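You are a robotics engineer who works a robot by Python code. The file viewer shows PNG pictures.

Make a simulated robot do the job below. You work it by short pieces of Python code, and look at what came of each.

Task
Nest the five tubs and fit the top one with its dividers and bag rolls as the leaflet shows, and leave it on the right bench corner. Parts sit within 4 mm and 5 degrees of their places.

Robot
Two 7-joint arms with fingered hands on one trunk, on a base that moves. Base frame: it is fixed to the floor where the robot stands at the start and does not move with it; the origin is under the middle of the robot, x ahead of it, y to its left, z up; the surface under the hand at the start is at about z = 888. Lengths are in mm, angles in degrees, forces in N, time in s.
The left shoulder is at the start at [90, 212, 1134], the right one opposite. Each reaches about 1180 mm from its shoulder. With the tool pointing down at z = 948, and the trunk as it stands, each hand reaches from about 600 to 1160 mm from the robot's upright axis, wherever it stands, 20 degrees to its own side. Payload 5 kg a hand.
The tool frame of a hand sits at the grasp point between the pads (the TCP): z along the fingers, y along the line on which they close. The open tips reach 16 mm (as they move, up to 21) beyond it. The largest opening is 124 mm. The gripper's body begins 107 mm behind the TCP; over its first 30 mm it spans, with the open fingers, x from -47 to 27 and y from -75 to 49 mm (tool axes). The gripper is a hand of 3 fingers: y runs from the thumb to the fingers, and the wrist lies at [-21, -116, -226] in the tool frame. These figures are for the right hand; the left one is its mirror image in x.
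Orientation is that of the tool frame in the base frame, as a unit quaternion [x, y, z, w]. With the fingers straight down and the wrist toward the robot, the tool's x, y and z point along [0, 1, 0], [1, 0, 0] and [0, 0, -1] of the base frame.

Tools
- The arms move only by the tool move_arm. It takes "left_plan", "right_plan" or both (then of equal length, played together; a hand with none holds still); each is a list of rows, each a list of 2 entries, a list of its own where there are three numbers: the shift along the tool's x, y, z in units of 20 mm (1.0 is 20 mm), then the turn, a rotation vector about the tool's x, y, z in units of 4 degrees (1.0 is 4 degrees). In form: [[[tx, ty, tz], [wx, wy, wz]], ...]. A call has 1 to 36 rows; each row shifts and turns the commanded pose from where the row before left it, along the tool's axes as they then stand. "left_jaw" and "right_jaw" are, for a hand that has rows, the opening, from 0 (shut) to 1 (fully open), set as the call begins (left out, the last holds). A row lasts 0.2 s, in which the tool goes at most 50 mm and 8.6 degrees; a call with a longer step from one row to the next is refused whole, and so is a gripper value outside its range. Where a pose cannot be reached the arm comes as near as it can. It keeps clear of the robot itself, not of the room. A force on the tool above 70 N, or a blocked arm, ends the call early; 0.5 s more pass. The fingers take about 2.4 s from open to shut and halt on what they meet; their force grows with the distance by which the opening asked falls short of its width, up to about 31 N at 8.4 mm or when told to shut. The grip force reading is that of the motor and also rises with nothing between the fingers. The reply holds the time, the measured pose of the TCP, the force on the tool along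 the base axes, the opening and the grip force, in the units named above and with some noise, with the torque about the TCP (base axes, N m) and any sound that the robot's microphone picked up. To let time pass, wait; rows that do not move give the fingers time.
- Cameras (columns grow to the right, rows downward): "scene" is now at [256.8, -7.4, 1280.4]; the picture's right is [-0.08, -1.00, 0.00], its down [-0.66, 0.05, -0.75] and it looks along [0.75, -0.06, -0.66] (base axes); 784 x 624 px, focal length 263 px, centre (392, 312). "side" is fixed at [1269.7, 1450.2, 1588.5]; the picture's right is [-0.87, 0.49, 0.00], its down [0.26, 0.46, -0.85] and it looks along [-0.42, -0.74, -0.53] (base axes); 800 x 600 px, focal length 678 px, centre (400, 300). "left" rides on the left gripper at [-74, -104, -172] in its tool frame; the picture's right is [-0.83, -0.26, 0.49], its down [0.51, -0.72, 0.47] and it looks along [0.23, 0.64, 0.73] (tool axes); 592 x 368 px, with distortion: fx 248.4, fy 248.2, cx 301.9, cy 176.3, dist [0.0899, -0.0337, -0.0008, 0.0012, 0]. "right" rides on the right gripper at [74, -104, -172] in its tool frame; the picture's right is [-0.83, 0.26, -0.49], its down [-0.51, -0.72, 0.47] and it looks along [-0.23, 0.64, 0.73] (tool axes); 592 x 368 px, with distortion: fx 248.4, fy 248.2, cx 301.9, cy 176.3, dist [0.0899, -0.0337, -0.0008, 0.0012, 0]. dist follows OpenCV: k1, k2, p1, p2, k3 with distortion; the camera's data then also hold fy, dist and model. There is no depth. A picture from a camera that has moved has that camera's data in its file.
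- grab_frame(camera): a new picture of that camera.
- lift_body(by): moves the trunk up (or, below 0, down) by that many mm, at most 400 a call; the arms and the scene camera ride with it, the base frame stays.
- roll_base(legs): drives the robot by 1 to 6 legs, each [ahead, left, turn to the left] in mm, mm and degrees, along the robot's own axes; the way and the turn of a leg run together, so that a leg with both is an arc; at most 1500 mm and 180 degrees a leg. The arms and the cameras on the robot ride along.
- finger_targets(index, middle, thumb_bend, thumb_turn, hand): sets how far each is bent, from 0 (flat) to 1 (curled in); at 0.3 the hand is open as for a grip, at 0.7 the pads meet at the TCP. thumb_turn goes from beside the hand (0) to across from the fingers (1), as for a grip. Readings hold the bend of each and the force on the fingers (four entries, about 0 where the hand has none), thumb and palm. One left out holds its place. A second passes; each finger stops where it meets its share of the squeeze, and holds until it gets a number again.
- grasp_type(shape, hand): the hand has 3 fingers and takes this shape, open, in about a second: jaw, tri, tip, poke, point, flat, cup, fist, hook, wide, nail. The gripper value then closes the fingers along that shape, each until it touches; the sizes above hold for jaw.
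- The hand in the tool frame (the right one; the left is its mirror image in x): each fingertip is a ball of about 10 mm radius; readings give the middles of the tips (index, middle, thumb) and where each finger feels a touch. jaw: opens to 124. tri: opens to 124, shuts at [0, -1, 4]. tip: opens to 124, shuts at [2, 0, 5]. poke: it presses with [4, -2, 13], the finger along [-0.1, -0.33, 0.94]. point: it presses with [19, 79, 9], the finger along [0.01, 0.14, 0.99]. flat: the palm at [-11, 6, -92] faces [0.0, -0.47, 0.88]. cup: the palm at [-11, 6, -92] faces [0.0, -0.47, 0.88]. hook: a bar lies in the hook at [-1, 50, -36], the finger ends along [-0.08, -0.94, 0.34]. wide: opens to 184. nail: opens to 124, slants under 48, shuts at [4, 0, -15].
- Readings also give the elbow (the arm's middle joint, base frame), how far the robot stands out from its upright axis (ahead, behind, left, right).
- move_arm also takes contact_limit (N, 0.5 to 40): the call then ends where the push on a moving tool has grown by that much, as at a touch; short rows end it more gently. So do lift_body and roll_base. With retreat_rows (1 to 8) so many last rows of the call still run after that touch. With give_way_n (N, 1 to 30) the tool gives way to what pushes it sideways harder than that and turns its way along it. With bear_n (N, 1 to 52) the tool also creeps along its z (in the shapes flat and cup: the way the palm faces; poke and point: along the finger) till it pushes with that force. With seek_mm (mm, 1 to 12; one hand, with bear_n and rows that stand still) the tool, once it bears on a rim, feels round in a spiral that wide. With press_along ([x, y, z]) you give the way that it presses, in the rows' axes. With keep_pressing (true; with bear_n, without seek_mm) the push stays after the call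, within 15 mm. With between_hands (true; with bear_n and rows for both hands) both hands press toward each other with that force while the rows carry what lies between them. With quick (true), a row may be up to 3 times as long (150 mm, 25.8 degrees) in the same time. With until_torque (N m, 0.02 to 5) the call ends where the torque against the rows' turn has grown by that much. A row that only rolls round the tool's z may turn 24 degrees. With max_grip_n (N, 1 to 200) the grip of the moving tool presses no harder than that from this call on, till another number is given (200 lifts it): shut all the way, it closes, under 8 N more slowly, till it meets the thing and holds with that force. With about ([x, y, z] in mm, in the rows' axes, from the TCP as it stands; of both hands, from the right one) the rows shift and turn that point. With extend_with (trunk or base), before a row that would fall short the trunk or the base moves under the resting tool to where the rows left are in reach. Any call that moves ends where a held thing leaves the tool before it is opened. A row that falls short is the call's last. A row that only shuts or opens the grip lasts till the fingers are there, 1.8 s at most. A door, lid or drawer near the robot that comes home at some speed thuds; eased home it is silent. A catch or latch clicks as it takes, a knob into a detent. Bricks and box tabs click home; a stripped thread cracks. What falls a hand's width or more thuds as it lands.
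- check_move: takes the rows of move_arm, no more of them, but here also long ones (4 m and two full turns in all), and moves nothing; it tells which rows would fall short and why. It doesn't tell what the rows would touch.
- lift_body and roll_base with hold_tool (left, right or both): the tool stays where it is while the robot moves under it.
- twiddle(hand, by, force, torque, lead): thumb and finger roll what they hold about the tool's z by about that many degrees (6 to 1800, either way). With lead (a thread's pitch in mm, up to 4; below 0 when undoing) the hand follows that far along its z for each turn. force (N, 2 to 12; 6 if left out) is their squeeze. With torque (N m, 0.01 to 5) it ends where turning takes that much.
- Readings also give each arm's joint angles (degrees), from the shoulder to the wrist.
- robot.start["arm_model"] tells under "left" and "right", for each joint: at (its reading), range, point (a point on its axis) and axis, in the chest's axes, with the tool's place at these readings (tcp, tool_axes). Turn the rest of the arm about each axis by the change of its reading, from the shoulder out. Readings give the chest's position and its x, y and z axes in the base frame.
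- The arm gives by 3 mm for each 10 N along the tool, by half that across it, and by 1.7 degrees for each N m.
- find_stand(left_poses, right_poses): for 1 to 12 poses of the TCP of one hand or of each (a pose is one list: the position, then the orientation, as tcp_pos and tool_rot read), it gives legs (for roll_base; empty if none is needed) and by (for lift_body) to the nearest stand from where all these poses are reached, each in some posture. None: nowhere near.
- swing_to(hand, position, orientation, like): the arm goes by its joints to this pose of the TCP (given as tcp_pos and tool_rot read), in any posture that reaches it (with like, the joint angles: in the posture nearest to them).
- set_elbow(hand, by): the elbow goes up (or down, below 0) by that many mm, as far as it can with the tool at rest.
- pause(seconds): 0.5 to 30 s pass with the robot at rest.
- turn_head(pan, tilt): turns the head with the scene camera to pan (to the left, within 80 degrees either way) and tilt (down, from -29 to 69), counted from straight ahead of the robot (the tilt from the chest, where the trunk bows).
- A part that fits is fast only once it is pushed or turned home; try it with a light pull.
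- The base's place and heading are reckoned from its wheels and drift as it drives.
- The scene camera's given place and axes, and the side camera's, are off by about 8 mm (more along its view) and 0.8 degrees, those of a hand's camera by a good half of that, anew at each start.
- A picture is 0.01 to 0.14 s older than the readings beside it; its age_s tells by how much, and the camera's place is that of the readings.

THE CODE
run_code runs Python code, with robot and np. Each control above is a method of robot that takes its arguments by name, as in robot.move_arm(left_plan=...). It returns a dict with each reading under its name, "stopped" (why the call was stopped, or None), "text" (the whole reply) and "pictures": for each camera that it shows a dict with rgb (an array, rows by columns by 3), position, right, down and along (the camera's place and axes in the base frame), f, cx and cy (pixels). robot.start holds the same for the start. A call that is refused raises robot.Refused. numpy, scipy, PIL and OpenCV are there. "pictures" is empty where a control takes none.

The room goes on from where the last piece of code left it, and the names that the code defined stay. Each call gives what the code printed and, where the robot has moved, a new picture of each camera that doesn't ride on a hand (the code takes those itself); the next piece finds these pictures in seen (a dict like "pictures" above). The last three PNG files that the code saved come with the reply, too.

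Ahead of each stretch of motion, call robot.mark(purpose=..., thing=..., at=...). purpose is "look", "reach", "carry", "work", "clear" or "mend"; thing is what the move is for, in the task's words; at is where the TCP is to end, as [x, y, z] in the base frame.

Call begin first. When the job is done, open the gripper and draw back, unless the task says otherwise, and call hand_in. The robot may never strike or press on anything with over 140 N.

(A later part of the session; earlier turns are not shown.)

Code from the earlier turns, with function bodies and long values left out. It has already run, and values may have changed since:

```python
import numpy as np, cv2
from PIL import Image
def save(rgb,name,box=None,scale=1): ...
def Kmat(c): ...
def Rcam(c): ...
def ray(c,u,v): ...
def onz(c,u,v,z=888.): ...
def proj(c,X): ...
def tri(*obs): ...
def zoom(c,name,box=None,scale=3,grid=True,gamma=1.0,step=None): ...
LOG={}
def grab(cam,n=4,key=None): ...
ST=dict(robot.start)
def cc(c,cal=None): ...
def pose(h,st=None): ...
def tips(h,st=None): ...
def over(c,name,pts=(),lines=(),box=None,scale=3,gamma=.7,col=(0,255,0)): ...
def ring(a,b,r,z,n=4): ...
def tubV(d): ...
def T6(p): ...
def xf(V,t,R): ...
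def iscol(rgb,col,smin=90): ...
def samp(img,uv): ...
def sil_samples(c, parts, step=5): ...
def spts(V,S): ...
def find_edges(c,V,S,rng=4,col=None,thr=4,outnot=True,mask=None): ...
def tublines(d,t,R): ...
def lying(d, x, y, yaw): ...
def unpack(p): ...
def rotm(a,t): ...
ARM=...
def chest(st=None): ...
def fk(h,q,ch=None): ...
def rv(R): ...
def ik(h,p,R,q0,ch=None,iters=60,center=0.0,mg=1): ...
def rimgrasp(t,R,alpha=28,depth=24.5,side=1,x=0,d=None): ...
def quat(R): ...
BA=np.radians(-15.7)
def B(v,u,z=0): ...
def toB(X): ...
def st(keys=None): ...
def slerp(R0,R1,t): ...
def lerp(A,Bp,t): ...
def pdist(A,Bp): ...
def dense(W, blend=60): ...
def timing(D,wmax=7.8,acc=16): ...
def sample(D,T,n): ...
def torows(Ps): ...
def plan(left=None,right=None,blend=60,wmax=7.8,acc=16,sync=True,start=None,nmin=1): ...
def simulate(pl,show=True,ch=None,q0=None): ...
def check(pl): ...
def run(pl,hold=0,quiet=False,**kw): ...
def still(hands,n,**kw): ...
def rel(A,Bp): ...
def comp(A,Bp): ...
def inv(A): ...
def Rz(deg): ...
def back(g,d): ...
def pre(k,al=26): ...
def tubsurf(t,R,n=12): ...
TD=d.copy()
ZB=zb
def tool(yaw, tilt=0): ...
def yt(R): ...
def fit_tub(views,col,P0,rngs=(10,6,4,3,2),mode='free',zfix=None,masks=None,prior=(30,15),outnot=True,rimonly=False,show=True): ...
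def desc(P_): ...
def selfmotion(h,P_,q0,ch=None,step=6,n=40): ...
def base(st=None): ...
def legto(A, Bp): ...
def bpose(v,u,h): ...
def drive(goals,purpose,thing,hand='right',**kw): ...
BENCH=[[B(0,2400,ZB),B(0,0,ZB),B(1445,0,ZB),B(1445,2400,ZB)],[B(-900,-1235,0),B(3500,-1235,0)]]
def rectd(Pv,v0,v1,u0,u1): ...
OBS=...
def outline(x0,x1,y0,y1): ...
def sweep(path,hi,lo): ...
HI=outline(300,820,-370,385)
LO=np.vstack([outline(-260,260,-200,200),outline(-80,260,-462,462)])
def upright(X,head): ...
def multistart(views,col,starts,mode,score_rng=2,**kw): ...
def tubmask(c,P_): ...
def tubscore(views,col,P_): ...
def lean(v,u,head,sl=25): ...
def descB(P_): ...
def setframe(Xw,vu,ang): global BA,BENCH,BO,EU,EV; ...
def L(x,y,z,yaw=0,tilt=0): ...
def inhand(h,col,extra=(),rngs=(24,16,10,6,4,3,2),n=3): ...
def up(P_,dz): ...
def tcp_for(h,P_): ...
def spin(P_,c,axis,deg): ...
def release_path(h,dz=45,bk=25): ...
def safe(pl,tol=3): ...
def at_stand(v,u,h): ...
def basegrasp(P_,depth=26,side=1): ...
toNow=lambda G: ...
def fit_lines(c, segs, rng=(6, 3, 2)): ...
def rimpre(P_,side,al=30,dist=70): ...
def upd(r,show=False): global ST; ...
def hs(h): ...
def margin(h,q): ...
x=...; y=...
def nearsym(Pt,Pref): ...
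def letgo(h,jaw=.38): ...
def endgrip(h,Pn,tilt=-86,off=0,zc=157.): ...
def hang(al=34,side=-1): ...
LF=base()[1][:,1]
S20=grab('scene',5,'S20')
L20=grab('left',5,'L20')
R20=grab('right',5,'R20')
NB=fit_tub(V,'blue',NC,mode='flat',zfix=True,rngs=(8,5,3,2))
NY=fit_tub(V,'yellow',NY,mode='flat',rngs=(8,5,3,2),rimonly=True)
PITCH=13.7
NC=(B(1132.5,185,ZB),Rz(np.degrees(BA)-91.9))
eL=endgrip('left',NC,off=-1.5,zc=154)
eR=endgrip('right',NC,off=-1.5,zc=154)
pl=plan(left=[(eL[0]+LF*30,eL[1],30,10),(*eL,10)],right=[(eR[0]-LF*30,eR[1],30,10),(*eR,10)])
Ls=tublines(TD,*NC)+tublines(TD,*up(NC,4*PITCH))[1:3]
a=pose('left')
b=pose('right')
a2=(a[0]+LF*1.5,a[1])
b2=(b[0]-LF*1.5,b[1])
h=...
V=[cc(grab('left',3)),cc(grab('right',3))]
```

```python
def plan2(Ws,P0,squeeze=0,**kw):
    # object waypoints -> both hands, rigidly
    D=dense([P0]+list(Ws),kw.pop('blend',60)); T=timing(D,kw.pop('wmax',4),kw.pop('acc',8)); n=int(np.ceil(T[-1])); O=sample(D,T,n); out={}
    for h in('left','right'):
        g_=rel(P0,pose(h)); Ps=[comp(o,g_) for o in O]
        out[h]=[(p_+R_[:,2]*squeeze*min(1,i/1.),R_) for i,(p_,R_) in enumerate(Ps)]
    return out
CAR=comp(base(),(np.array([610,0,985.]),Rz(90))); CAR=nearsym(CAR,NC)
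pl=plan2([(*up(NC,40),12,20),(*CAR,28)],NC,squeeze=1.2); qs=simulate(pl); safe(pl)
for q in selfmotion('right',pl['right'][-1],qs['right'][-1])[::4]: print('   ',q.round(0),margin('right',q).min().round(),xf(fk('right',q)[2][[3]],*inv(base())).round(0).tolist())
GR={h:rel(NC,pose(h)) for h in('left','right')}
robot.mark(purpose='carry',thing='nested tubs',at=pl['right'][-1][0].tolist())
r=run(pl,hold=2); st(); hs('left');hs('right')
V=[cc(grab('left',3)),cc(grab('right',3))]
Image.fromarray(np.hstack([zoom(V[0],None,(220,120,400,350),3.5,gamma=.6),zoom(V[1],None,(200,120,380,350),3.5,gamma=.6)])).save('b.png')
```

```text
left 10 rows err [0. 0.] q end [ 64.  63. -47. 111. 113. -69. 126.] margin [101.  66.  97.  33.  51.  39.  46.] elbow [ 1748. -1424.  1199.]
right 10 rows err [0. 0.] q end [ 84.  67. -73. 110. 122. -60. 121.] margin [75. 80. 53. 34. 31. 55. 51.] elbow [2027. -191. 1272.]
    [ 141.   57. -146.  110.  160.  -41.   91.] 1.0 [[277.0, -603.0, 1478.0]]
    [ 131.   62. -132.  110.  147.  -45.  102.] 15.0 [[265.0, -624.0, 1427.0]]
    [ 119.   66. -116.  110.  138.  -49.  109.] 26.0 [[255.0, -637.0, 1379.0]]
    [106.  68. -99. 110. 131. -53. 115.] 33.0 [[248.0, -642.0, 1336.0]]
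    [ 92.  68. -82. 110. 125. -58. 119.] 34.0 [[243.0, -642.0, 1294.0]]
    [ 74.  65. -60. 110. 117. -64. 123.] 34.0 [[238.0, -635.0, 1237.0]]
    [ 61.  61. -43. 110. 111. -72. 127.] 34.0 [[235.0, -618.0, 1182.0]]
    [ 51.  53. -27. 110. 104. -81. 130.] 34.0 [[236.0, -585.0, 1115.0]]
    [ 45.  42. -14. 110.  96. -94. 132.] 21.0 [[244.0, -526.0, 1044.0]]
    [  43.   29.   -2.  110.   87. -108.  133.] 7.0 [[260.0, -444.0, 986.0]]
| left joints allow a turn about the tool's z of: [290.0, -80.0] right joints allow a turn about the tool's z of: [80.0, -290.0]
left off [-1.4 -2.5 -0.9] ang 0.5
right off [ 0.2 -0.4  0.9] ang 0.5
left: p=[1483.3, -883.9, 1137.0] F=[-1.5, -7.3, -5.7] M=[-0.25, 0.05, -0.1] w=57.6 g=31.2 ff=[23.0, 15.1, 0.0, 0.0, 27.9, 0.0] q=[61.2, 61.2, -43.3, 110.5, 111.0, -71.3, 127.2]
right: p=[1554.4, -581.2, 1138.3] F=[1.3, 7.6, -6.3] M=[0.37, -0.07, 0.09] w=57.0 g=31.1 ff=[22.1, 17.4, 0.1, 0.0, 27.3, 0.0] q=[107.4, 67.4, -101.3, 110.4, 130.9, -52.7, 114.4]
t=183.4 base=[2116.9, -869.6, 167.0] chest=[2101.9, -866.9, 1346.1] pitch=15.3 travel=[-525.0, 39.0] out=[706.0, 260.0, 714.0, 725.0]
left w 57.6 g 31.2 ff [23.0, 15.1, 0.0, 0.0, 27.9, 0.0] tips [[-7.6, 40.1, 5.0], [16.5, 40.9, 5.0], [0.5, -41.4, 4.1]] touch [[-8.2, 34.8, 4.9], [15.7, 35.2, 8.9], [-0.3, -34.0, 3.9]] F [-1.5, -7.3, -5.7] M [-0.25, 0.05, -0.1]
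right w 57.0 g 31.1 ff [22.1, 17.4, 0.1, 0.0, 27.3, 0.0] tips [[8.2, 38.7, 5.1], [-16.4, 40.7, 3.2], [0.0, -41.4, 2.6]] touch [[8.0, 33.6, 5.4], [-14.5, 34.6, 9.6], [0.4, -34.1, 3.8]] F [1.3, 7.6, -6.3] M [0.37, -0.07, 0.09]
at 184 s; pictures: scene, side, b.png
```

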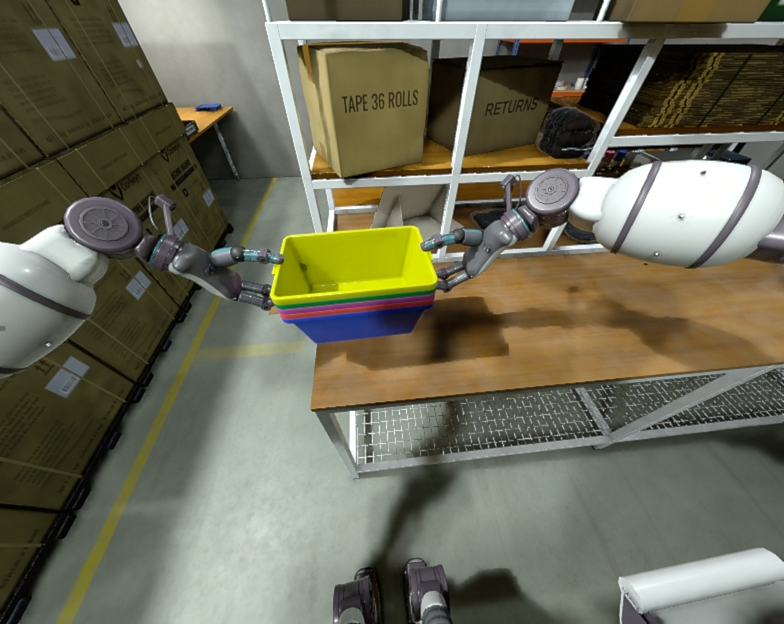

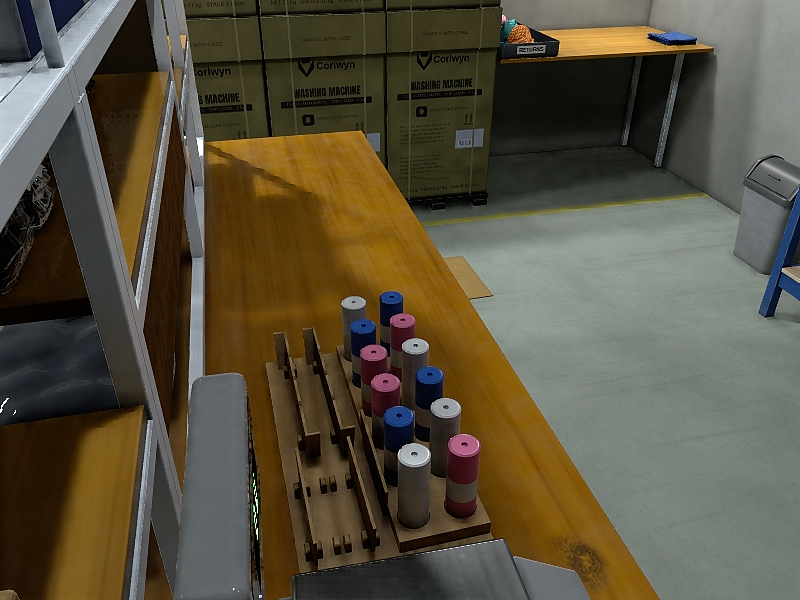

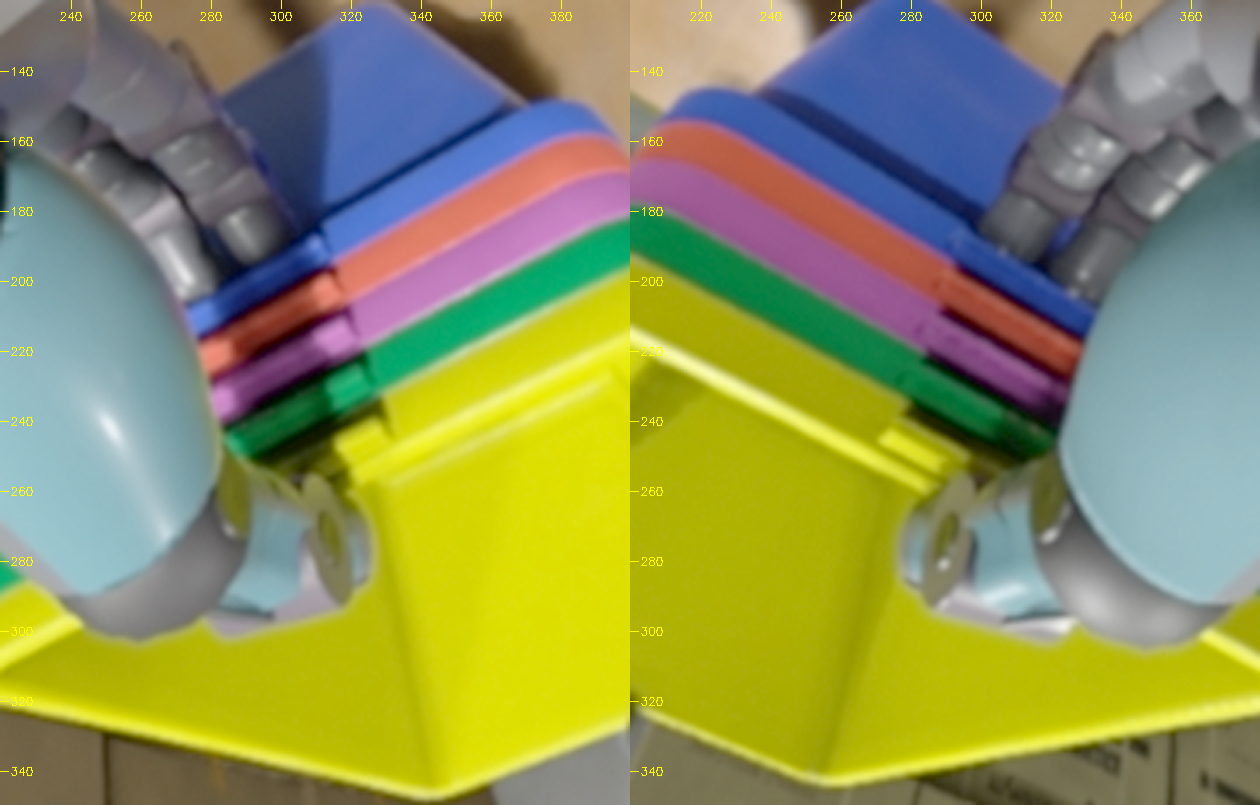

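```python
import inspect
print(st())
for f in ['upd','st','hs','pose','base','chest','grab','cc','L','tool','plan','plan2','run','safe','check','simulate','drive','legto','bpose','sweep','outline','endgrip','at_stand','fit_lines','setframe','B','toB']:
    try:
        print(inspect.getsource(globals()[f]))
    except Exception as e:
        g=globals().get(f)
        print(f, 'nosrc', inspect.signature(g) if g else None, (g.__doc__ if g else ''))
print(OBS)
```

```text
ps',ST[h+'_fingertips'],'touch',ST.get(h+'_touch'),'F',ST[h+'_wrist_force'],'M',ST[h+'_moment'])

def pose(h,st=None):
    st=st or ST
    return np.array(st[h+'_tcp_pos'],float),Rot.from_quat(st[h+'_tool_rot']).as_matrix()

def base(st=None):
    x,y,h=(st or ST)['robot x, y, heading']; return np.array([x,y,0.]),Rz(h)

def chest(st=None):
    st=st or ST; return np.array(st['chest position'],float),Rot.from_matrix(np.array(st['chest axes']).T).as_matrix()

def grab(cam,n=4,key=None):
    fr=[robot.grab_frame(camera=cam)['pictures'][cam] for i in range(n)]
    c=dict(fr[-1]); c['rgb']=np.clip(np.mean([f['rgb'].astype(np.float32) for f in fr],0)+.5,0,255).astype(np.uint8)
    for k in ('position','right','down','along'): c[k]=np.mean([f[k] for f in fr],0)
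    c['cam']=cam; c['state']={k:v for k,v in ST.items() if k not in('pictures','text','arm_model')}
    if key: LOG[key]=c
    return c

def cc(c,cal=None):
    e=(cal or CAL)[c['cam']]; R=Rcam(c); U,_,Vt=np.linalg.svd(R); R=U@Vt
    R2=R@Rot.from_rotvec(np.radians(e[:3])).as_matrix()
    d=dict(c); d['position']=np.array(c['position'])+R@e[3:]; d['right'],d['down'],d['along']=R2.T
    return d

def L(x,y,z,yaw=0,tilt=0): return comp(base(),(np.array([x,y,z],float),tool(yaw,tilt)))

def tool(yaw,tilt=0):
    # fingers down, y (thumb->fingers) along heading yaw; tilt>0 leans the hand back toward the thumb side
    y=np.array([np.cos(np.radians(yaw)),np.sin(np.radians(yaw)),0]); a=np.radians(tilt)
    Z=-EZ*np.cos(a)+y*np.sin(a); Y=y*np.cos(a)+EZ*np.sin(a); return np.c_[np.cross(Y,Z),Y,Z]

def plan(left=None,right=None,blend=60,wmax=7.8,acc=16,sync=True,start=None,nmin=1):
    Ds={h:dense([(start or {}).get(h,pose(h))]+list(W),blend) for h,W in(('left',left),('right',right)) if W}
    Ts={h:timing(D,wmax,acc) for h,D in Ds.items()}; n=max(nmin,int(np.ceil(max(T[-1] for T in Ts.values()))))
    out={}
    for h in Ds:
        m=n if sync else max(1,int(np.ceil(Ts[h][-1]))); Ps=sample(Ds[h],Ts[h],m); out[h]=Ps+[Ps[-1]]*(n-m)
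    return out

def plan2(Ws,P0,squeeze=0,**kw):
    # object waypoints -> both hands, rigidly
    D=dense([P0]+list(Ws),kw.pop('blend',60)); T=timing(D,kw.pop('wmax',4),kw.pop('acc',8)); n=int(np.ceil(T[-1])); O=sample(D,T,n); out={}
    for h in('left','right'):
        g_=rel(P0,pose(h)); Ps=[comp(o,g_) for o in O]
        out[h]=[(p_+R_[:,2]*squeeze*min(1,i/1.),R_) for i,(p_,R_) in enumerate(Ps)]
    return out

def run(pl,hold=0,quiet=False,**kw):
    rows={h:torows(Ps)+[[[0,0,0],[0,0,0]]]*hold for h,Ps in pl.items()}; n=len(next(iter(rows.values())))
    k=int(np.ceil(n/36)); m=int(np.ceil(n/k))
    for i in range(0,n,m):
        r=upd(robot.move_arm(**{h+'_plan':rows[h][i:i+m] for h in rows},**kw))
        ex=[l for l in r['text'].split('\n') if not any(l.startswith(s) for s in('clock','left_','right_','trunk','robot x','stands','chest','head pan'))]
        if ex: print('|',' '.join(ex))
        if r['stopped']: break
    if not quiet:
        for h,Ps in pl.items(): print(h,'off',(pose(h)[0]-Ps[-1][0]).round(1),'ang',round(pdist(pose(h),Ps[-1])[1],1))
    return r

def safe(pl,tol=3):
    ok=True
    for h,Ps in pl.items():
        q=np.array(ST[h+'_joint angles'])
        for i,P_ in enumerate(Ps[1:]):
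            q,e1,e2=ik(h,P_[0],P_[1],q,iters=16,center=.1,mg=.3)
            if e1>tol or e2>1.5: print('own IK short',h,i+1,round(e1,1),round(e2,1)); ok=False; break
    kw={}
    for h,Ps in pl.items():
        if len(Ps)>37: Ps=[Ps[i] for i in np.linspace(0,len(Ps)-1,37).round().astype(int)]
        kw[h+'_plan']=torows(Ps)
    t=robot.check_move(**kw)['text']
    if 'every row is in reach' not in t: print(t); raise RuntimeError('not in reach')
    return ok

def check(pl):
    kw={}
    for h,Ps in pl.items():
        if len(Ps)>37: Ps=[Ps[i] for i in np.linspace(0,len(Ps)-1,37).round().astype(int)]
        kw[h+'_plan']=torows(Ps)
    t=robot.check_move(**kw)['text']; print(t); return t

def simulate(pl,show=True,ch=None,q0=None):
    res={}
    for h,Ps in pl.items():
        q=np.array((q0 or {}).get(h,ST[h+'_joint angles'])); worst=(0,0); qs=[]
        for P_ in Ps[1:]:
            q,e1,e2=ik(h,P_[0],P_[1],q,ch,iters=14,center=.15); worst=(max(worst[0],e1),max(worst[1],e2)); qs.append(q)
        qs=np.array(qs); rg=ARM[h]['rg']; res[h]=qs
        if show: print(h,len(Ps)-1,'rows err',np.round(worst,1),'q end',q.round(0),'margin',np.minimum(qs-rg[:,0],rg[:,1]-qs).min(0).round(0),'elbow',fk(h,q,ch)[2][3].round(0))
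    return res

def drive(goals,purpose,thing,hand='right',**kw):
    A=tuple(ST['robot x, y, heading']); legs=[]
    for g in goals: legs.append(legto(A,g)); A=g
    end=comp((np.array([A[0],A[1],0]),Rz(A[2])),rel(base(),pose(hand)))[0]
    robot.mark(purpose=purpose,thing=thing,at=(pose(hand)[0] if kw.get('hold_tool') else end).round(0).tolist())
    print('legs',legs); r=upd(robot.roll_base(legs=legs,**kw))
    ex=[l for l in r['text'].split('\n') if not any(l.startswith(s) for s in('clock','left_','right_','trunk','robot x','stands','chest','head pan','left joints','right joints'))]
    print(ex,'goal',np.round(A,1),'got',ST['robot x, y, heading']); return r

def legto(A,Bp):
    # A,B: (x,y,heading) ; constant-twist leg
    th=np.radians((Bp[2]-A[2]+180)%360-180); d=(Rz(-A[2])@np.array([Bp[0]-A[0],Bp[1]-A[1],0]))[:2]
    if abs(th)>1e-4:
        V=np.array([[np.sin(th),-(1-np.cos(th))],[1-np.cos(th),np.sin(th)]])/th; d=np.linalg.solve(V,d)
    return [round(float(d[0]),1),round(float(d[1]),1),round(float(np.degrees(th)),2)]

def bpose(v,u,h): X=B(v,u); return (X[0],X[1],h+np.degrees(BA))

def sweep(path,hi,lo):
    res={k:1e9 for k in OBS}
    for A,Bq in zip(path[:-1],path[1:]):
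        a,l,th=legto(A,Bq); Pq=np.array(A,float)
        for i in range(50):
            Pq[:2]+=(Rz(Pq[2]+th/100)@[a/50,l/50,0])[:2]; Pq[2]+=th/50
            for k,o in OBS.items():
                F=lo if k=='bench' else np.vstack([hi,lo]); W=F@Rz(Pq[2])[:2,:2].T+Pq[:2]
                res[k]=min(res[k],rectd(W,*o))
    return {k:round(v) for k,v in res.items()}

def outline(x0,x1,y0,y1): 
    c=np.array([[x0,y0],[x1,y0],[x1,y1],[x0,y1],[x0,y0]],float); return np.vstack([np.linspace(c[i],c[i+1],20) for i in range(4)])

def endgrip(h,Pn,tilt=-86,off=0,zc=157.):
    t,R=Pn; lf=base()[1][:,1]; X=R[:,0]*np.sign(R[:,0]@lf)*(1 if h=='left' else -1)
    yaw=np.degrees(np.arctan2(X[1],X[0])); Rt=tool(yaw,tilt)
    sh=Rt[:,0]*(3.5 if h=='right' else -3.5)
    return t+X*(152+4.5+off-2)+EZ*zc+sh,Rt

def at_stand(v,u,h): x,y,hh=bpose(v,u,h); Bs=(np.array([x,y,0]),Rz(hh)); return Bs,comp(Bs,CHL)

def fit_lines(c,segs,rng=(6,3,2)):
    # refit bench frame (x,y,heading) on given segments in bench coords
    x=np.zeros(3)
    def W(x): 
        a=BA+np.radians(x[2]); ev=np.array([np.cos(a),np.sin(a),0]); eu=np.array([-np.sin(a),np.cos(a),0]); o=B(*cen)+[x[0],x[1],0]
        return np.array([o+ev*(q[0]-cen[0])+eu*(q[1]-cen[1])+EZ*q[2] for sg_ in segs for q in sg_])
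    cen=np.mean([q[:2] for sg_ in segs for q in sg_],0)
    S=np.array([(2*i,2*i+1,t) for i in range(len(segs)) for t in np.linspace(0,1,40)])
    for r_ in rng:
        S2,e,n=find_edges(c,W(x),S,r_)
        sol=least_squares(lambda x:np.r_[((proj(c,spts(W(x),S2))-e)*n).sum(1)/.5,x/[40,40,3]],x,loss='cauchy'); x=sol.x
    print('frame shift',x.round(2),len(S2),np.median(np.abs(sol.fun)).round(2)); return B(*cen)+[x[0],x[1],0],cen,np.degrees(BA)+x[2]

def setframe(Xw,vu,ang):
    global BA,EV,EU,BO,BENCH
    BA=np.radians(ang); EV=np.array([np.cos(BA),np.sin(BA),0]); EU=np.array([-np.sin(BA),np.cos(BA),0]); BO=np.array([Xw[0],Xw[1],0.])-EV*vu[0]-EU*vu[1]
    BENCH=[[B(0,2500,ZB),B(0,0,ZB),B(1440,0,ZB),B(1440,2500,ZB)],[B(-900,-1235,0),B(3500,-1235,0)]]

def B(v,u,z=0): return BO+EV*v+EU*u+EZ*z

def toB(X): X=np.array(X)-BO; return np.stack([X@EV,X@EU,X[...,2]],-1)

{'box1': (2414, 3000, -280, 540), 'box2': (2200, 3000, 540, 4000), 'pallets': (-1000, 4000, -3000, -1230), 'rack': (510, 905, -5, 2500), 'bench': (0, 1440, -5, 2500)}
at 184 s; pictures: none, as the robot has not moved
```

```python
print(ST['text'] if 'text' in ST else ST)
print(HI.min(0),HI.max(0),LO.min(0),LO.max(0))
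c=grab('scene',2,'S_now'); zoom(c,'a.png',(0,0,784,624),1.3)
c=grab('side',2,'D_now'); zoom(c,'b.png',(0,0,800,600),1.3)
```

```text
clock: 183.4
left_tcp_pos: [1483.3, -883.9, 1137.0]
left_tool_rot: [0.732, -0.082, 0.074, -0.673]
left_wrist_force: [-1.5, -7.3, -5.7]
left_mean force: [-1.56, -7.18, -5.94]
left_moment: [-0.25, 0.05, -0.1]
left_grip_width: 57.6
left_grip_force: 31.2
left_shape: wide
left_bend: [0.5, 0.5, 0.54, 1.0]
left_finger forces: [23.0, 15.1, 0.0, 0.0, 27.9, 0.0]
left_fingertips: [[-7.6, 40.1, 5.0], [16.5, 40.9, 5.0], [0.5, -41.4, 4.1]]
left_touch: [[-8.2, 34.8, 4.9], [15.7, 35.2, 8.9], [-0.3, -34.0, 3.9]]
left_joint angles: [61.2, 61.2, -43.3, 110.5, 111.0, -71.3, 127.2]
left_elbow: [1750.2, -1421.4, 1183.1]
right_tcp_pos: [1554.4, -581.2, 1138.3]
right_tool_rot: [0.081, 0.731, -0.673, -0.075]
right_wrist_force: [1.3, 7.6, -6.3]
right_mean force: [2.17, 6.73, -6.17]
right_moment: [0.37, -0.07, 0.09]
right_grip_width: 57.0
right_grip_force: 31.1
right_shape: jaw
right_bend: [0.51, 0.51, 0.55, 1.0]
right_finger forces: [22.1, 17.4, 0.1, 0.0, 27.3, 0.0]
right_fingertips: [[8.2, 38.7, 5.1], [-16.4, 40.7, 3.2], [0.0, -41.4, 2.6]]
right_touch: [[8.0, 33.6, 5.4], [-14.5, 34.6, 9.6], [0.4, -34.1, 3.8]]
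right_joint angles: [107.4, 67.4, -101.3, 110.4, 130.9, -52.7, 114.4]
right_elbow: [2019.6, -189.9, 1344.3]
left joints allow a turn about the tool's z of: [290.0, -80.0]
right joints allow a turn about the tool's z of: [80.0, -290.0]
trunk travel left (down, up): [-525.0, 39.0]
robot x, y, heading: [2116.9, -869.6, 167.0]
stands out: [706.0, 260.0, 714.0, 725.0]
chest position: [2101.9, -866.9, 1346.1]
chest axes: [[-0.9395, 0.2191, -0.2634], [-0.2271, -0.9739, -0.0001], [-0.2565, 0.0597, 0.9647]]
head pan, tilt: [-8.0, 47.9]
[ 300. -370.] [820. 385.] [-260. -462.] [260. 462.]
at 186 s; pictures: a.png, b.png
```

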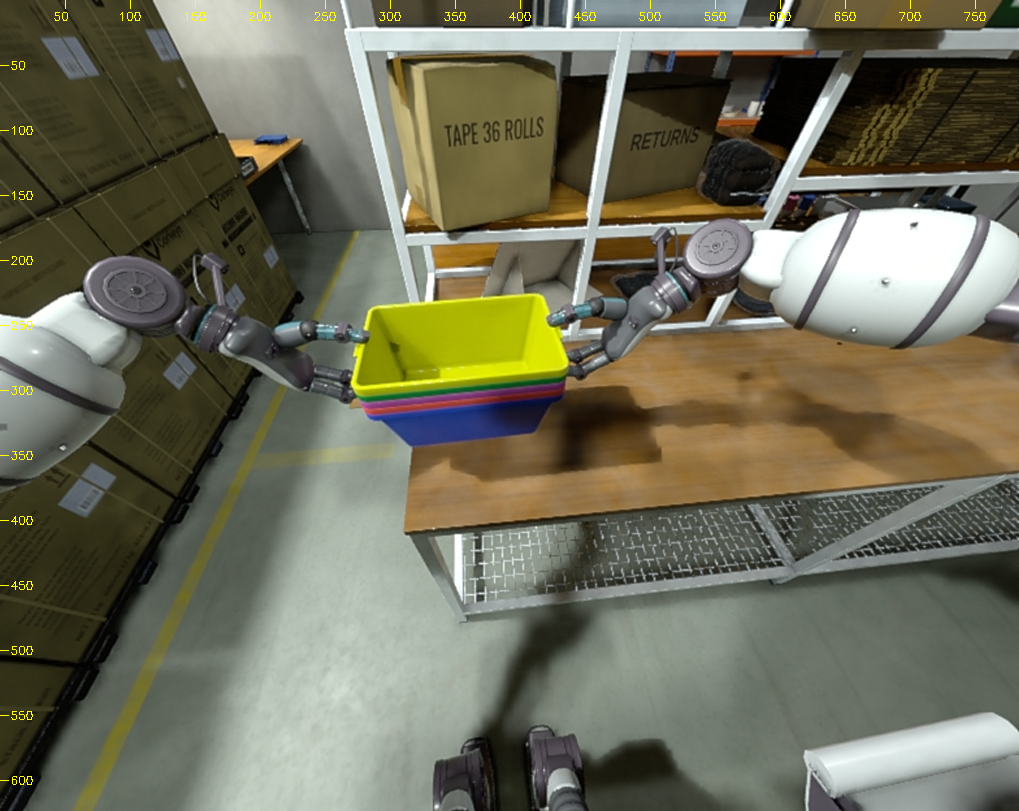

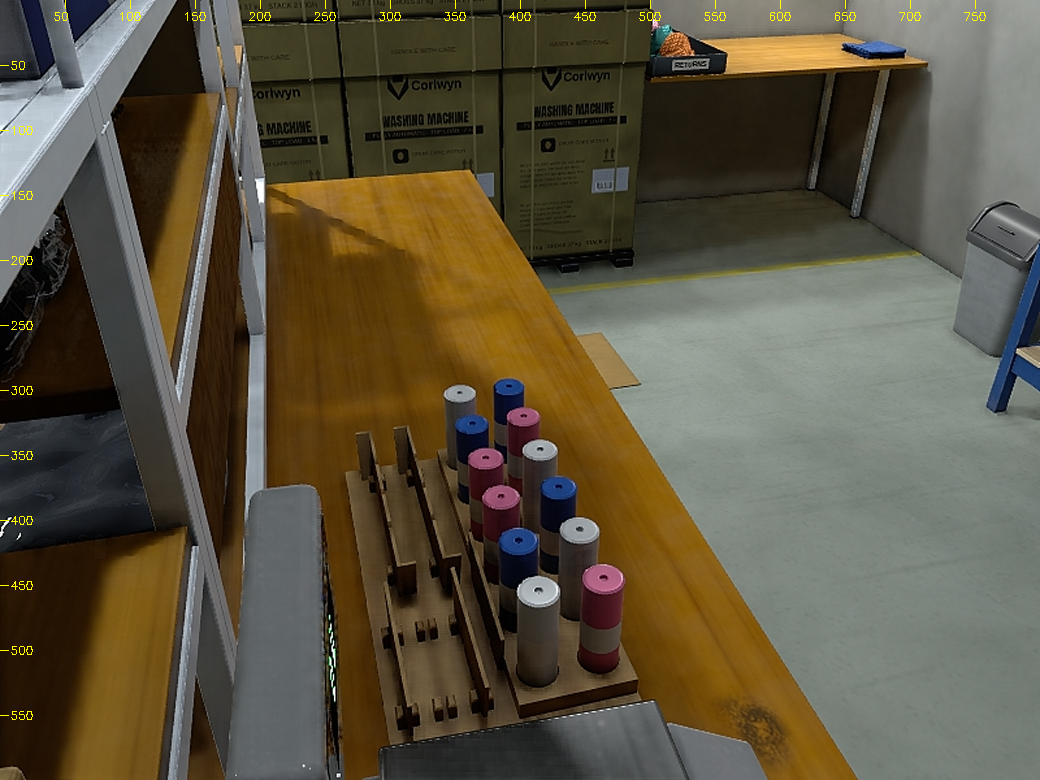

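```python
def armpts():
    out=[]; Bi=inv(base())
    circ=np.array([[np.cos(a),np.sin(a)] for a in np.linspace(0,2*np.pi,16,endpoint=False)])
    for h in('left','right'):
        t,R,Ps,As=fk(h,ST[h+'_joint angles'])
        for a,b,r in((Ps[1],Ps[3],90),(Ps[3],Ps[5],95),(Ps[5],t,70)):
            for s in np.linspace(0,1,5):
                p=xf(Bi,(a*(1-s)+b*s)[None])[0]; out.append(p[:2]+circ*r)
    return np.vstack(out)
HI2=np.vstack([armpts(),outline(500,715,-155,155)])
print(HI2.min(0),HI2.max(0))
x,y,h=ST['robot x, y, heading']; cur=tuple(toB(np.array([x,y,0.]))[:2])+(h-np.degrees(BA),); print(cur)
for path in ([cur,(1850,-330,172),(1480,-840,90),(0,-840,90),(-560,-250,0),(-520,1150,0)],
             [cur,(1850,-250,178),(1450,-845,90),(-20,-845,90),(-520,-250,0),(-520,1150,0)],
             [cur,(1830,-250,178),(1400,-845,90),(0,-845,90),(-540,-300,0),(-520,1150,0)]):
    print([sweep(path[i:i+2],HI2,LO) for i in range(len(path)-1)]); print([legto(a,b) for a,b in zip(path[:-1],path[1:])])
print(list(LOG.keys()))
```

```text
Traceback (most recent call last):
  File "code74", line 10, in <module>
    HI2=np.vstack([armpts(),outline(500,715,-155,155)])
                   ~~~~~~^^
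  File "code74", line 8, in armpts
    p=xf(Bi,(a*(1-s)+b*s)[None])[0]; out.append(p[:2]+circ*r)
      ~~^^^^^^^^^^^^^^^^^^^^^^^^
TypeError: xf() missing 1 required positional argument: 'R'
at 186 s; pictures: none, as the robot has not moved
```

```python
def app(P,X): return np.asarray(X,float)@P[1].T+P[0]
def armpts():
    out=[]; Bi=inv(base())
    circ=np.array([[np.cos(a),np.sin(a)] for a in np.linspace(0,2*np.pi,16,endpoint=False)])
    for h in('left','right'):
        t,R,Ps,As=fk(h,ST[h+'_joint angles'])
        for a,b,r in((Ps[1],Ps[3],90),(Ps[3],Ps[5],95),(Ps[5],t,70)):
            for s in np.linspace(0,1,5):
                p=app(Bi,a*(1-s)+b*s); out.append(p[:2]+circ*r)
    return np.vstack(out)
HI2=np.vstack([armpts(),outline(500,715,-155,155)])
print(HI2.min(0),HI2.max(0))
x,y,h=ST['robot x, y, heading']; cur=tuple(toB(np.array([x,y,0.]))[:2])+(h-np.degrees(BA),); print(cur)
for path in ([cur,(1850,-330,172),(1480,-840,90),(0,-840,90),(-560,-250,0),(-520,1150,0)],
             [cur,(1850,-250,178),(1450,-845,90),(-20,-845,90),(-520,-250,0),(-520,1150,0)],
             [cur,(1830,-250,178),(1400,-845,90),(0,-845,90),(-540,-300,0),(-520,1150,0)]):
    print([sweep(path[i:i+2],HI2,LO) for i in range(len(path)-1)]); print([legto(a,b) for a,b in zip(path[:-1],path[1:])])
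print(list(LOG.keys()))
```

```text
[ -55.9 -734.6] [715.  714.3]
(np.float64(1857.0783024950051), np.float64(155.16852946490428), np.float64(181.99656732177996))
[{'box1': 276, 'box2': 206, 'pallets': 225, 'rack': 233, 'bench': 143}, {'box1': 173, 'box2': 359, 'pallets': 124, 'rack': 222, 'bench': 202}, {'box1': 354, 'box2': 780, 'pallets': 130, 'rack': 120, 'bench': 575}, {'box1': 1722, 'box2': 1853, 'pallets': 110, 'rack': 195, 'bench': 300}, {'box1': 2231, 'box2': 2005, 'pallets': 273, 'rack': 315, 'bench': 260}]
[[-18.4, 485.5, -10.0], [-155.1, 669.5, -82.0], [-0.0, 1480.0, 0.0], [23.6, 903.2, -90.0], [40.0, 1400.0, 0.0]]
[{'box1': 290, 'box2': 205, 'pallets': 274, 'rack': 232, 'bench': 142}, {'box1': 189, 'box2': 345, 'pallets': 119, 'rack': 209, 'bench': 169}, {'box1': 379, 'box2': 798, 'pallets': 125, 'rack': 125, 'bench': 580}, {'box1': 1741, 'box2': 1870, 'pallets': 111, 'rack': 209, 'bench': 260}, {'box1': 2219, 'box2': 2005, 'pallets': 273, 'rack': 315, 'bench': 260}]
[[7.1, 405.3, -4.0], [-166.0, 775.0, -88.0], [-0.0, 1470.0, 0.0], [74.6, 860.0, -90.0], [0.0, 1400.0, 0.0]]
[{'box1': 291, 'box2': 205, 'pallets': 274, 'rack': 220, 'bench': 139}, {'box1': 232, 'box2': 367, 'pallets': 118, 'rack': 182, 'bench': 149}, {'box1': 417, 'box2': 822, 'pallets': 125, 'rack': 125, 'bench': 580}, {'box1': 1722, 'box2': 1855, 'pallets': 101, 'rack': 199, 'bench': 280}, {'box1': 2225, 'box2': 2005, 'pallets': 224, 'rack': 315, 'bench': 260}]
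[[27.1, 405.3, -4.0], [-142.9, 798.9, -88.0], [-0.0, 1400.0, 0.0], [3.9, 852.2, -90.0], [20.0, 1450.0, 0.0]]
['S0', 'D0', 'R0', 'L0', 'S1', 'S2', 'S3', 'S4', 'R4', 'L4', 'D4', 'R5', 'L5', 'D5', 'R6', 'L6', 'D6', 'S6', 'R7', 'L7', 'D7', 'S7', 'R8', 'L8', 'D8', 'S8', 'S9', 'D9', 'S10', 'S11', 'L11', 'R11', 'S12', 'R12', 'S13', 'R13', 'L13', 'L14', 'R14', 'S15', 'S16', 'L16', 'R16', 'Ry', 'S20', 'L20', 'R20', 'S_now', 'D_now']
at 186 s; pictures: none, as the robot has not moved
```

```python
r=drive([bpose(1840,-250,178),bpose(1420,-835,90)],'carry','nested tubs')
def where():
    x,y,h=ST['robot x, y, heading']; return tuple(np.round(toB(np.array([x,y,0.]))[:2],1))+(round(h-np.degrees(BA),1),)
print(where()); hs('left'); hs('right')
c=grab('scene',2,'S21')
RK=[[B(510,0,0),B(510,0,1700)],[B(905,0,0),B(905,0,1700)],[B(0,0,ZB),B(1440,0,ZB)]]
over(c,'a.png',lines=BENCH+RK,scale=1.6)
```

```text
legs [[17.1, 405.3, -4.0], [-142.7, 783.2, -88.0]]
['cut short: leg 2'] goal [ 1438.5 -1712.9    75. ] got [1447.5, -1734.1, 78.2]
(np.float64(1434.2), np.float64(-853.1), np.float64(93.2))
left w 56.7 g 31.5 ff [22.9, 15.7, 0.0, 0.0, 28.4, 0.1] tips [[-9.2, 40.3, 5.0], [16.5, 40.9, 5.0], [0.2, -39.8, 2.6]] touch [[-9.2, 33.7, 6.4], [16.1, 36.2, 8.9], [-0.1, -32.6, 5.0]] F [-8.0, 0.8, -6.1] M [0.11, 0.37, -0.08]
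right w 55.9 g 30.8 ff [21.5, 18.4, 0.1, 0.0, 28.1, 0.1] tips [[8.2, 40.7, 5.4], [-16.3, 41.4, 4.9], [0.6, -40.9, 2.6]] touch [[7.4, 33.9, 5.7], [-14.1, 35.1, 8.3], [0.1, -33.3, 3.6]] F [8.3, -0.7, -6.4] M [-0.05, -0.46, 0.09]
at 228 s; pictures: scene, side, a.png
```

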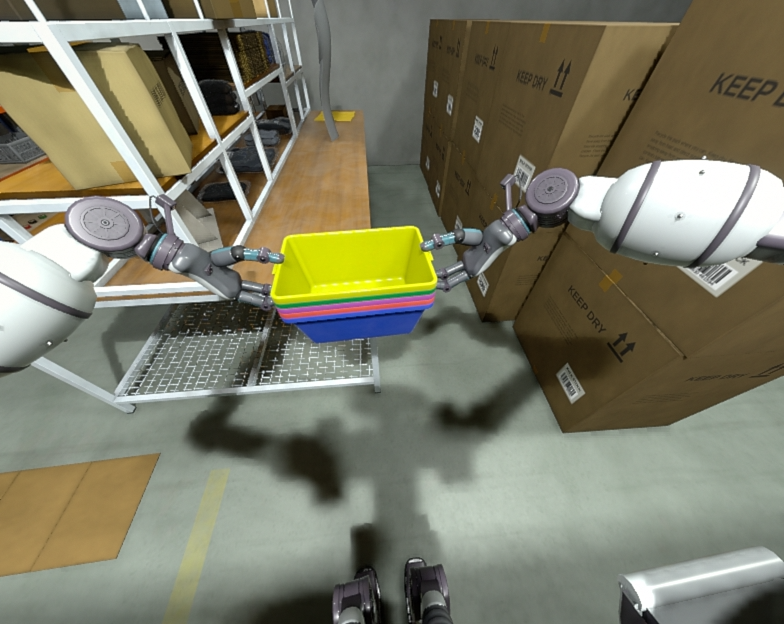

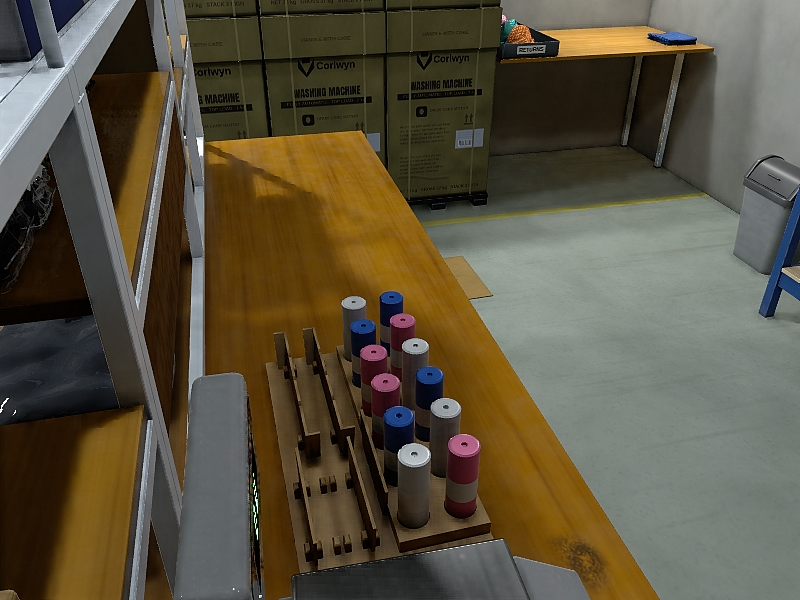

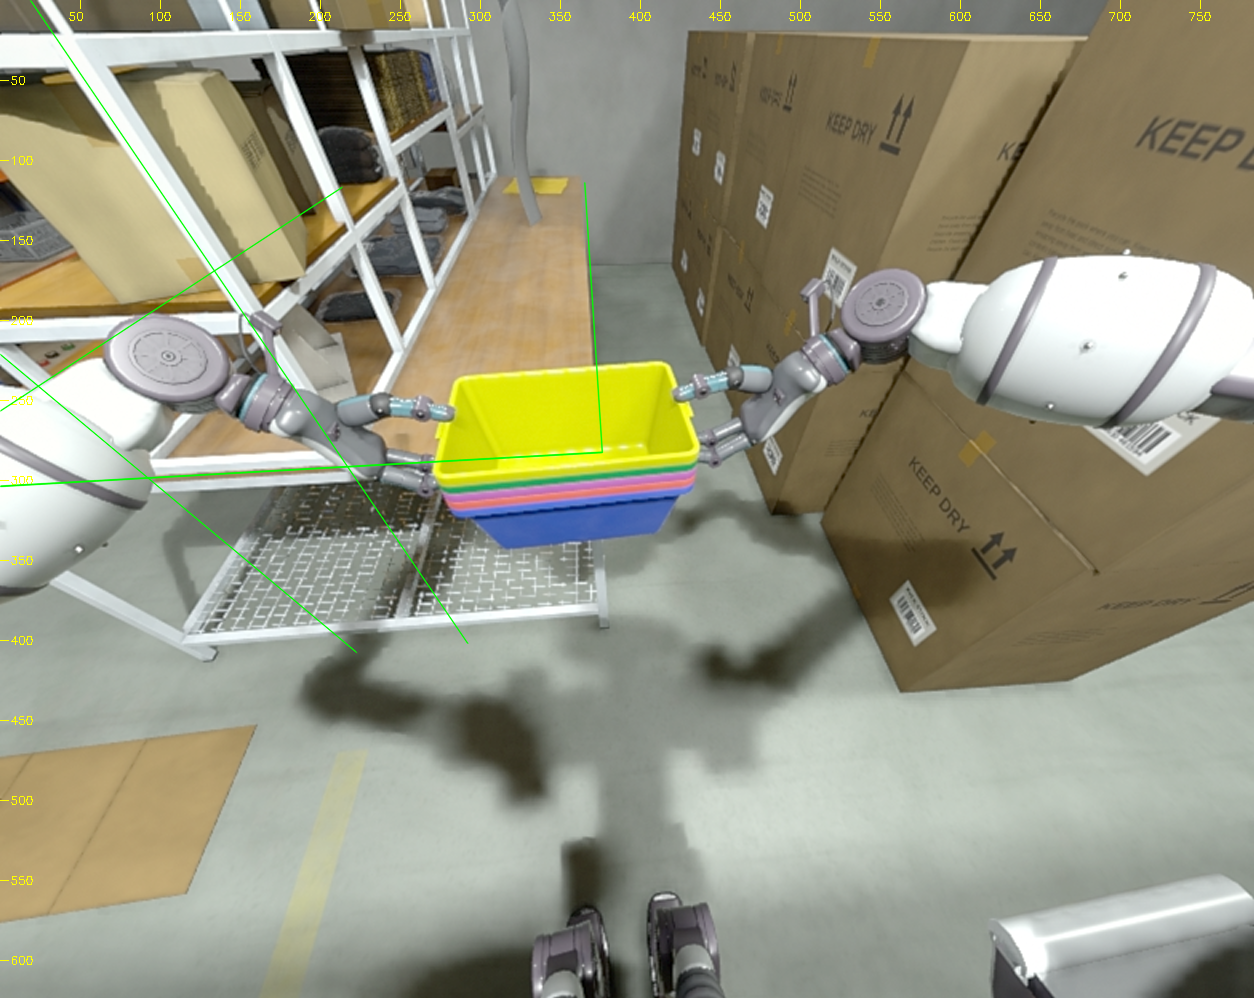

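```python
print(r['text'][:300]); print([l for l in r['text'].split('\n') if 'stands' in l or 'cut' in l or 'stop' in l], r['stopped'])
c=cc(LOG['S21'])
fr=fit_lines(c,[[(1440,450,ZB),(1440,2400,ZB)],[(500,0,ZB),(950,0,ZB)]]); print(fr, toB(fr[0]))
over(c,'a.png',lines=BENCH,box=(60,90,460,440),scale=3)
```

```text
clock: 227.3
left_tcp_pos: [1421.1, -1100.8, 1135.5]
left_tool_rot: [-0.465, 0.571, -0.524, 0.427]
left_wrist_force: [-8.0, 0.8, -6.1]
left_moment: [0.11, 0.37, -0.08]
left_grip_width: 56.7
left_grip_force: 31.5
left_shape: wide
left_bend: [0.5, 0.5, 0.57, 1.0]
left_finger forces: [22.9, 15.7, 0.0, 
['stands out: [707.0, 260.0, 713.0, 725.0]', 'cut short: leg 2'] None
frame shift [-11.4  -0.1   0.4] 75 0.27
(array([1501.5, -130.9,    0. ]), array([1082.5,  712.5]), np.float64(-14.580396741811073)) [1071.5  709.4    0. ]
at 228 s; pictures: a.png
```

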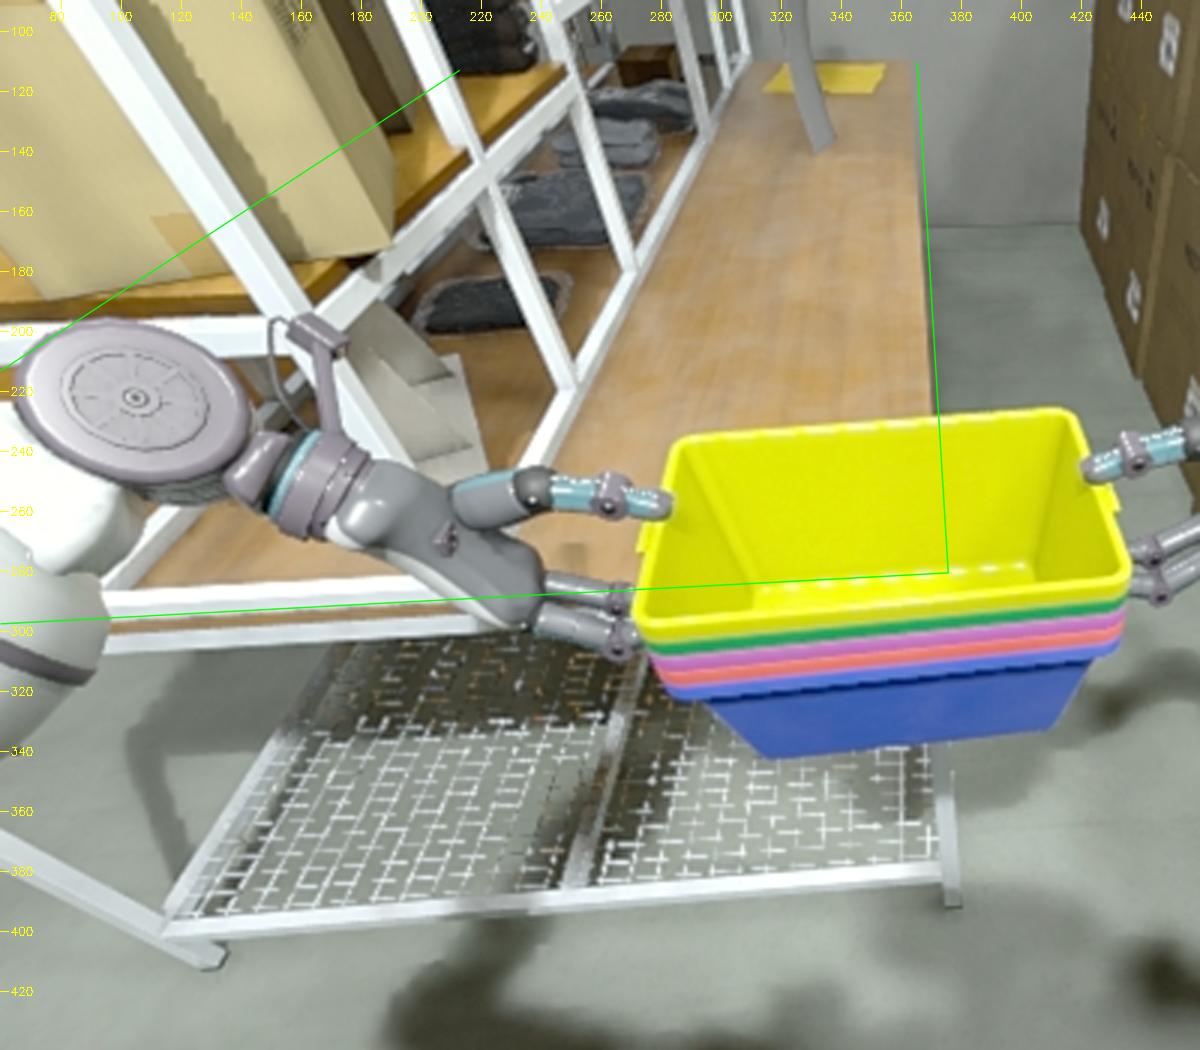

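```python
setframe(*fr)
print(where())
CHL=rel(base(),chest()); print(CHL[0])
def BP(v,u,z,yaw,tilt=0): return B(v,u,z),tool(yaw+np.degrees(BA),tilt)
rng=np.random.default_rng(0)
def bestik(h,P_,ch,seeds):
    best=None
    for q0 in seeds:
        q,e1,e2=ik(h,*P_,q0,ch,iters=40,center=.25)
        rg=ARM[h]['rg']; m=np.minimum(q-rg[:,0],rg[:,1]-q).min()
        if e1<1 and e2<.5 and (best is None or m>best[0]): best=(m,q)
    return best or (-1,None)
print(ARM['left']['rg'].T)
qL=np.array(ST['left_joint angles']); qR=np.array(ST['right_joint angles']); q00=np.array(robot.start['left_joint angles']); print(q00)
poses={'F1':(199,1271,1010,-90),'F6':(192,1622,1010,-90),'F6u':(192,1622,1170,-90),'Ld':(380,1330,980,0),'Sd':(400,1580,980,0),'n_r':(73,910,1060,-90),'n_ru':(73,910,1220,-90),'n_lu':(73,1090,1220,-90),'n0':(96,1000,1040,0),'n0u':(96,1000,1200,0)}
for v0,u0 in((-470,1100),(-520,1100),(-570,1100),(-520,1000),(-520,1200),(-570,1200)):
    Bs,ch=at_stand(v0,u0,0)
    print(v0,u0,{k:round(bestik('left',BP(*p),ch,[qL,q00])[0]) for k,p in poses.items()},end=' ')
    out=[]
    for zb in(ZB,ZB+90):
      for h,q in(('left',qL),('right',qR)):
        Pn=(B(120,1000,zb),Rz(np.degrees(BA))@base()[1].T@comp(pose(h),inv(GR[h]))[1])
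        out.append(round(bestik(h,comp(Pn,GR[h]),ch,[q])[0]))
    print(out)
```

```text
(np.float64(1433.9), np.float64(-852.6), np.float64(92.8))
[  15.7   -0.7 1347.5]
[[ -66.  -23. -147.    2. -164. -115. -172.]
 [ 170.  147.  147.  144.  164.  115.  172.]]
[  19.2   71.1   67.5  120.3   86.9 -108.2   13.3]
-470 1100 {'F1': 36, 'F6': 22, 'F6u': 21, 'Ld': 50, 'Sd': 59, 'n_r': -1, 'n_ru': -1, 'n_lu': 8, 'n0': 22, 'n0u': 22} [30, 38, 27, 36]
-520 1100 {'F1': 34, 'F6': 20, 'F6u': 15, 'Ld': 52, 'Sd': 58, 'n_r': -1, 'n_ru': -1, 'n_lu': 6, 'n0': 26, 'n0u': 27} [38, 39, 35, 37]
-570 1100 {'F1': 33, 'F6': 18, 'F6u': 8, 'Ld': 55, 'Sd': 42, 'n_r': -1, 'n_ru': -1, 'n_lu': 3, 'n0': 28, 'n0u': 28} [46, 41, 40, 38]
-520 1000 {'F1': 31, 'F6': 14, 'F6u': 10, 'Ld': 55, 'Sd': 45, 'n_r': -1, 'n_ru': -1, 'n_lu': 16, 'n0': 22, 'n0u': 22} [41, 41, 38, 38]
-520 1200 {'F1': 37, 'F6': 25, 'F6u': 17, 'Ld': 49, 'Sd': 57, 'n_r': -1, 'n_ru': -1, 'n_lu': -1, 'n0': 26, 'n0u': 27} [33, 35, 27, 33]
-570 1200 {'F1': 35, 'F6': 23, 'F6u': 11, 'Ld': 49, 'Sd': 52, 'n_r': -1, 'n_ru': -1, 'n_lu': -1, 'n0': 28, 'n0u': 28} [37, 37, 32, 35]
at 228 s; pictures: none, as the robot has not moved
```

```python
Bs,ch=at_stand(-520,1100,0)
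seeds=[qL,q00,np.array([100,70,-60,100,150,-80,100.]),np.array([80,50,90,100,-60,-80,-60.]),np.array([100,70,-60,100,-150,80,-80.]),np.array([40,60,0,100,0,90,90.]),np.array([60,60,-20,100,-60,90,-90.])]
np.set_printoptions(linewidth=200)
for k,p in poses.items():
    for tl in(0,20):
        m,q=bestik('left',BP(*p,tl),ch,seeds[:3])
        print(k,tl,round(m),None if q is None else (q.round(0),toB(fk('left',q,ch)[2][3]).round(0)))
print(ST['left_joint angles'],toB(fk('left',qL,ch)[2]).round(0))
```

```text
F1 0 39 (array([ 77.,  44., -60.,  87.,  99., -76., -55.]), array([-153., 1620., 1186.]))
F1 20 40 (array([ 64.,  43., -44.,  83., 111., -75., -67.]), array([-188., 1616., 1121.]))
F6 0 23 (array([ 78.,  58., -56.,  62., 110., -92., -89.]), array([-228., 1701., 1232.]))
F6 20 14 (array([  73.,   53.,  -44.,   47.,  120., -101.,  -97.]), array([-209., 1676., 1198.]))
F6u 0 15 (array([  94.,   60.,  -63.,   64.,  115., -100.,  -82.]), array([-220., 1709., 1306.]))
F6u 20 10 (array([  85.,   56.,  -48.,   53.,  124., -105.,  -85.]), array([-208., 1695., 1264.]))
Ld 0 56 (array([ 87.,  39., -78.,  78.,  52., -59.,  44.]), array([-110., 1588., 1230.]))
Ld 20 55 (array([ 58.,  33., -38.,  89.,  18., -57.,  37.]), array([-187., 1556., 1057.]))
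Sd 0 58 (array([ 85.,  48., -70.,  60.,  68., -51.,  13.]), array([-156., 1643., 1234.]))
Sd 20 70 (array([ 71.,  54., -57.,  74.,  48., -33.,  27.]), array([-221., 1679., 1183.]))
n_r 0 43 (array([ 87.,  20., -74., 100.,  83., -66., -15.]), array([ -44., 1439., 1204.]))
n_r 20 41 (array([ 68.,  22., -56., 103.,  82., -60., -27.]), array([-110., 1459., 1081.]))
n_ru 0 41 (array([ 99.,  18., -70.,  99.,  94., -72., -11.]), array([ -22., 1430., 1305.]))
n_ru 20 39 (array([ 86.,  24., -60., 105.,  93., -60., -17.]), array([ -52., 1474., 1213.]))
n_lu 0 36 (array([ 95.,  37., -63., 108., 101., -77., -20.]), array([ -89., 1575., 1284.]))
n_lu 20 33 (array([ 79.,  40., -49., 111., 105., -67., -29.]), array([-132., 1600., 1193.]))
n0 0 28 (array([102.,  23., -97., 115.,  47., -87.,  96.]), array([ -30., 1462., 1315.]))
n0 20 18 (array([ 94.,  22., -97., 122.,  19., -97., 100.]), array([ -38., 1460., 1252.]))
n0u 0 28 (array([120.,  23., -95., 115.,  66., -87.,  94.]), array([ -44., 1463., 1455.]))
n0u 20 19 (array([116.,  22., -96., 125.,  41., -96., 103.]), array([ -36., 1458., 1424.]))
[61.3, 61.2, -43.4, 110.4, 110.9, -71.5, 127.2] [[-485. 1227. 1342.]
 [-485. 1311. 1342.]
 [-435. 1437. 1294.]
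 [-285. 1718. 1186.]
 [-155. 1657. 1206.]
 [  73. 1471. 1271.]
 [  73. 1431. 1234.]]
at 228 s; pictures: none, as the robot has not moved
```

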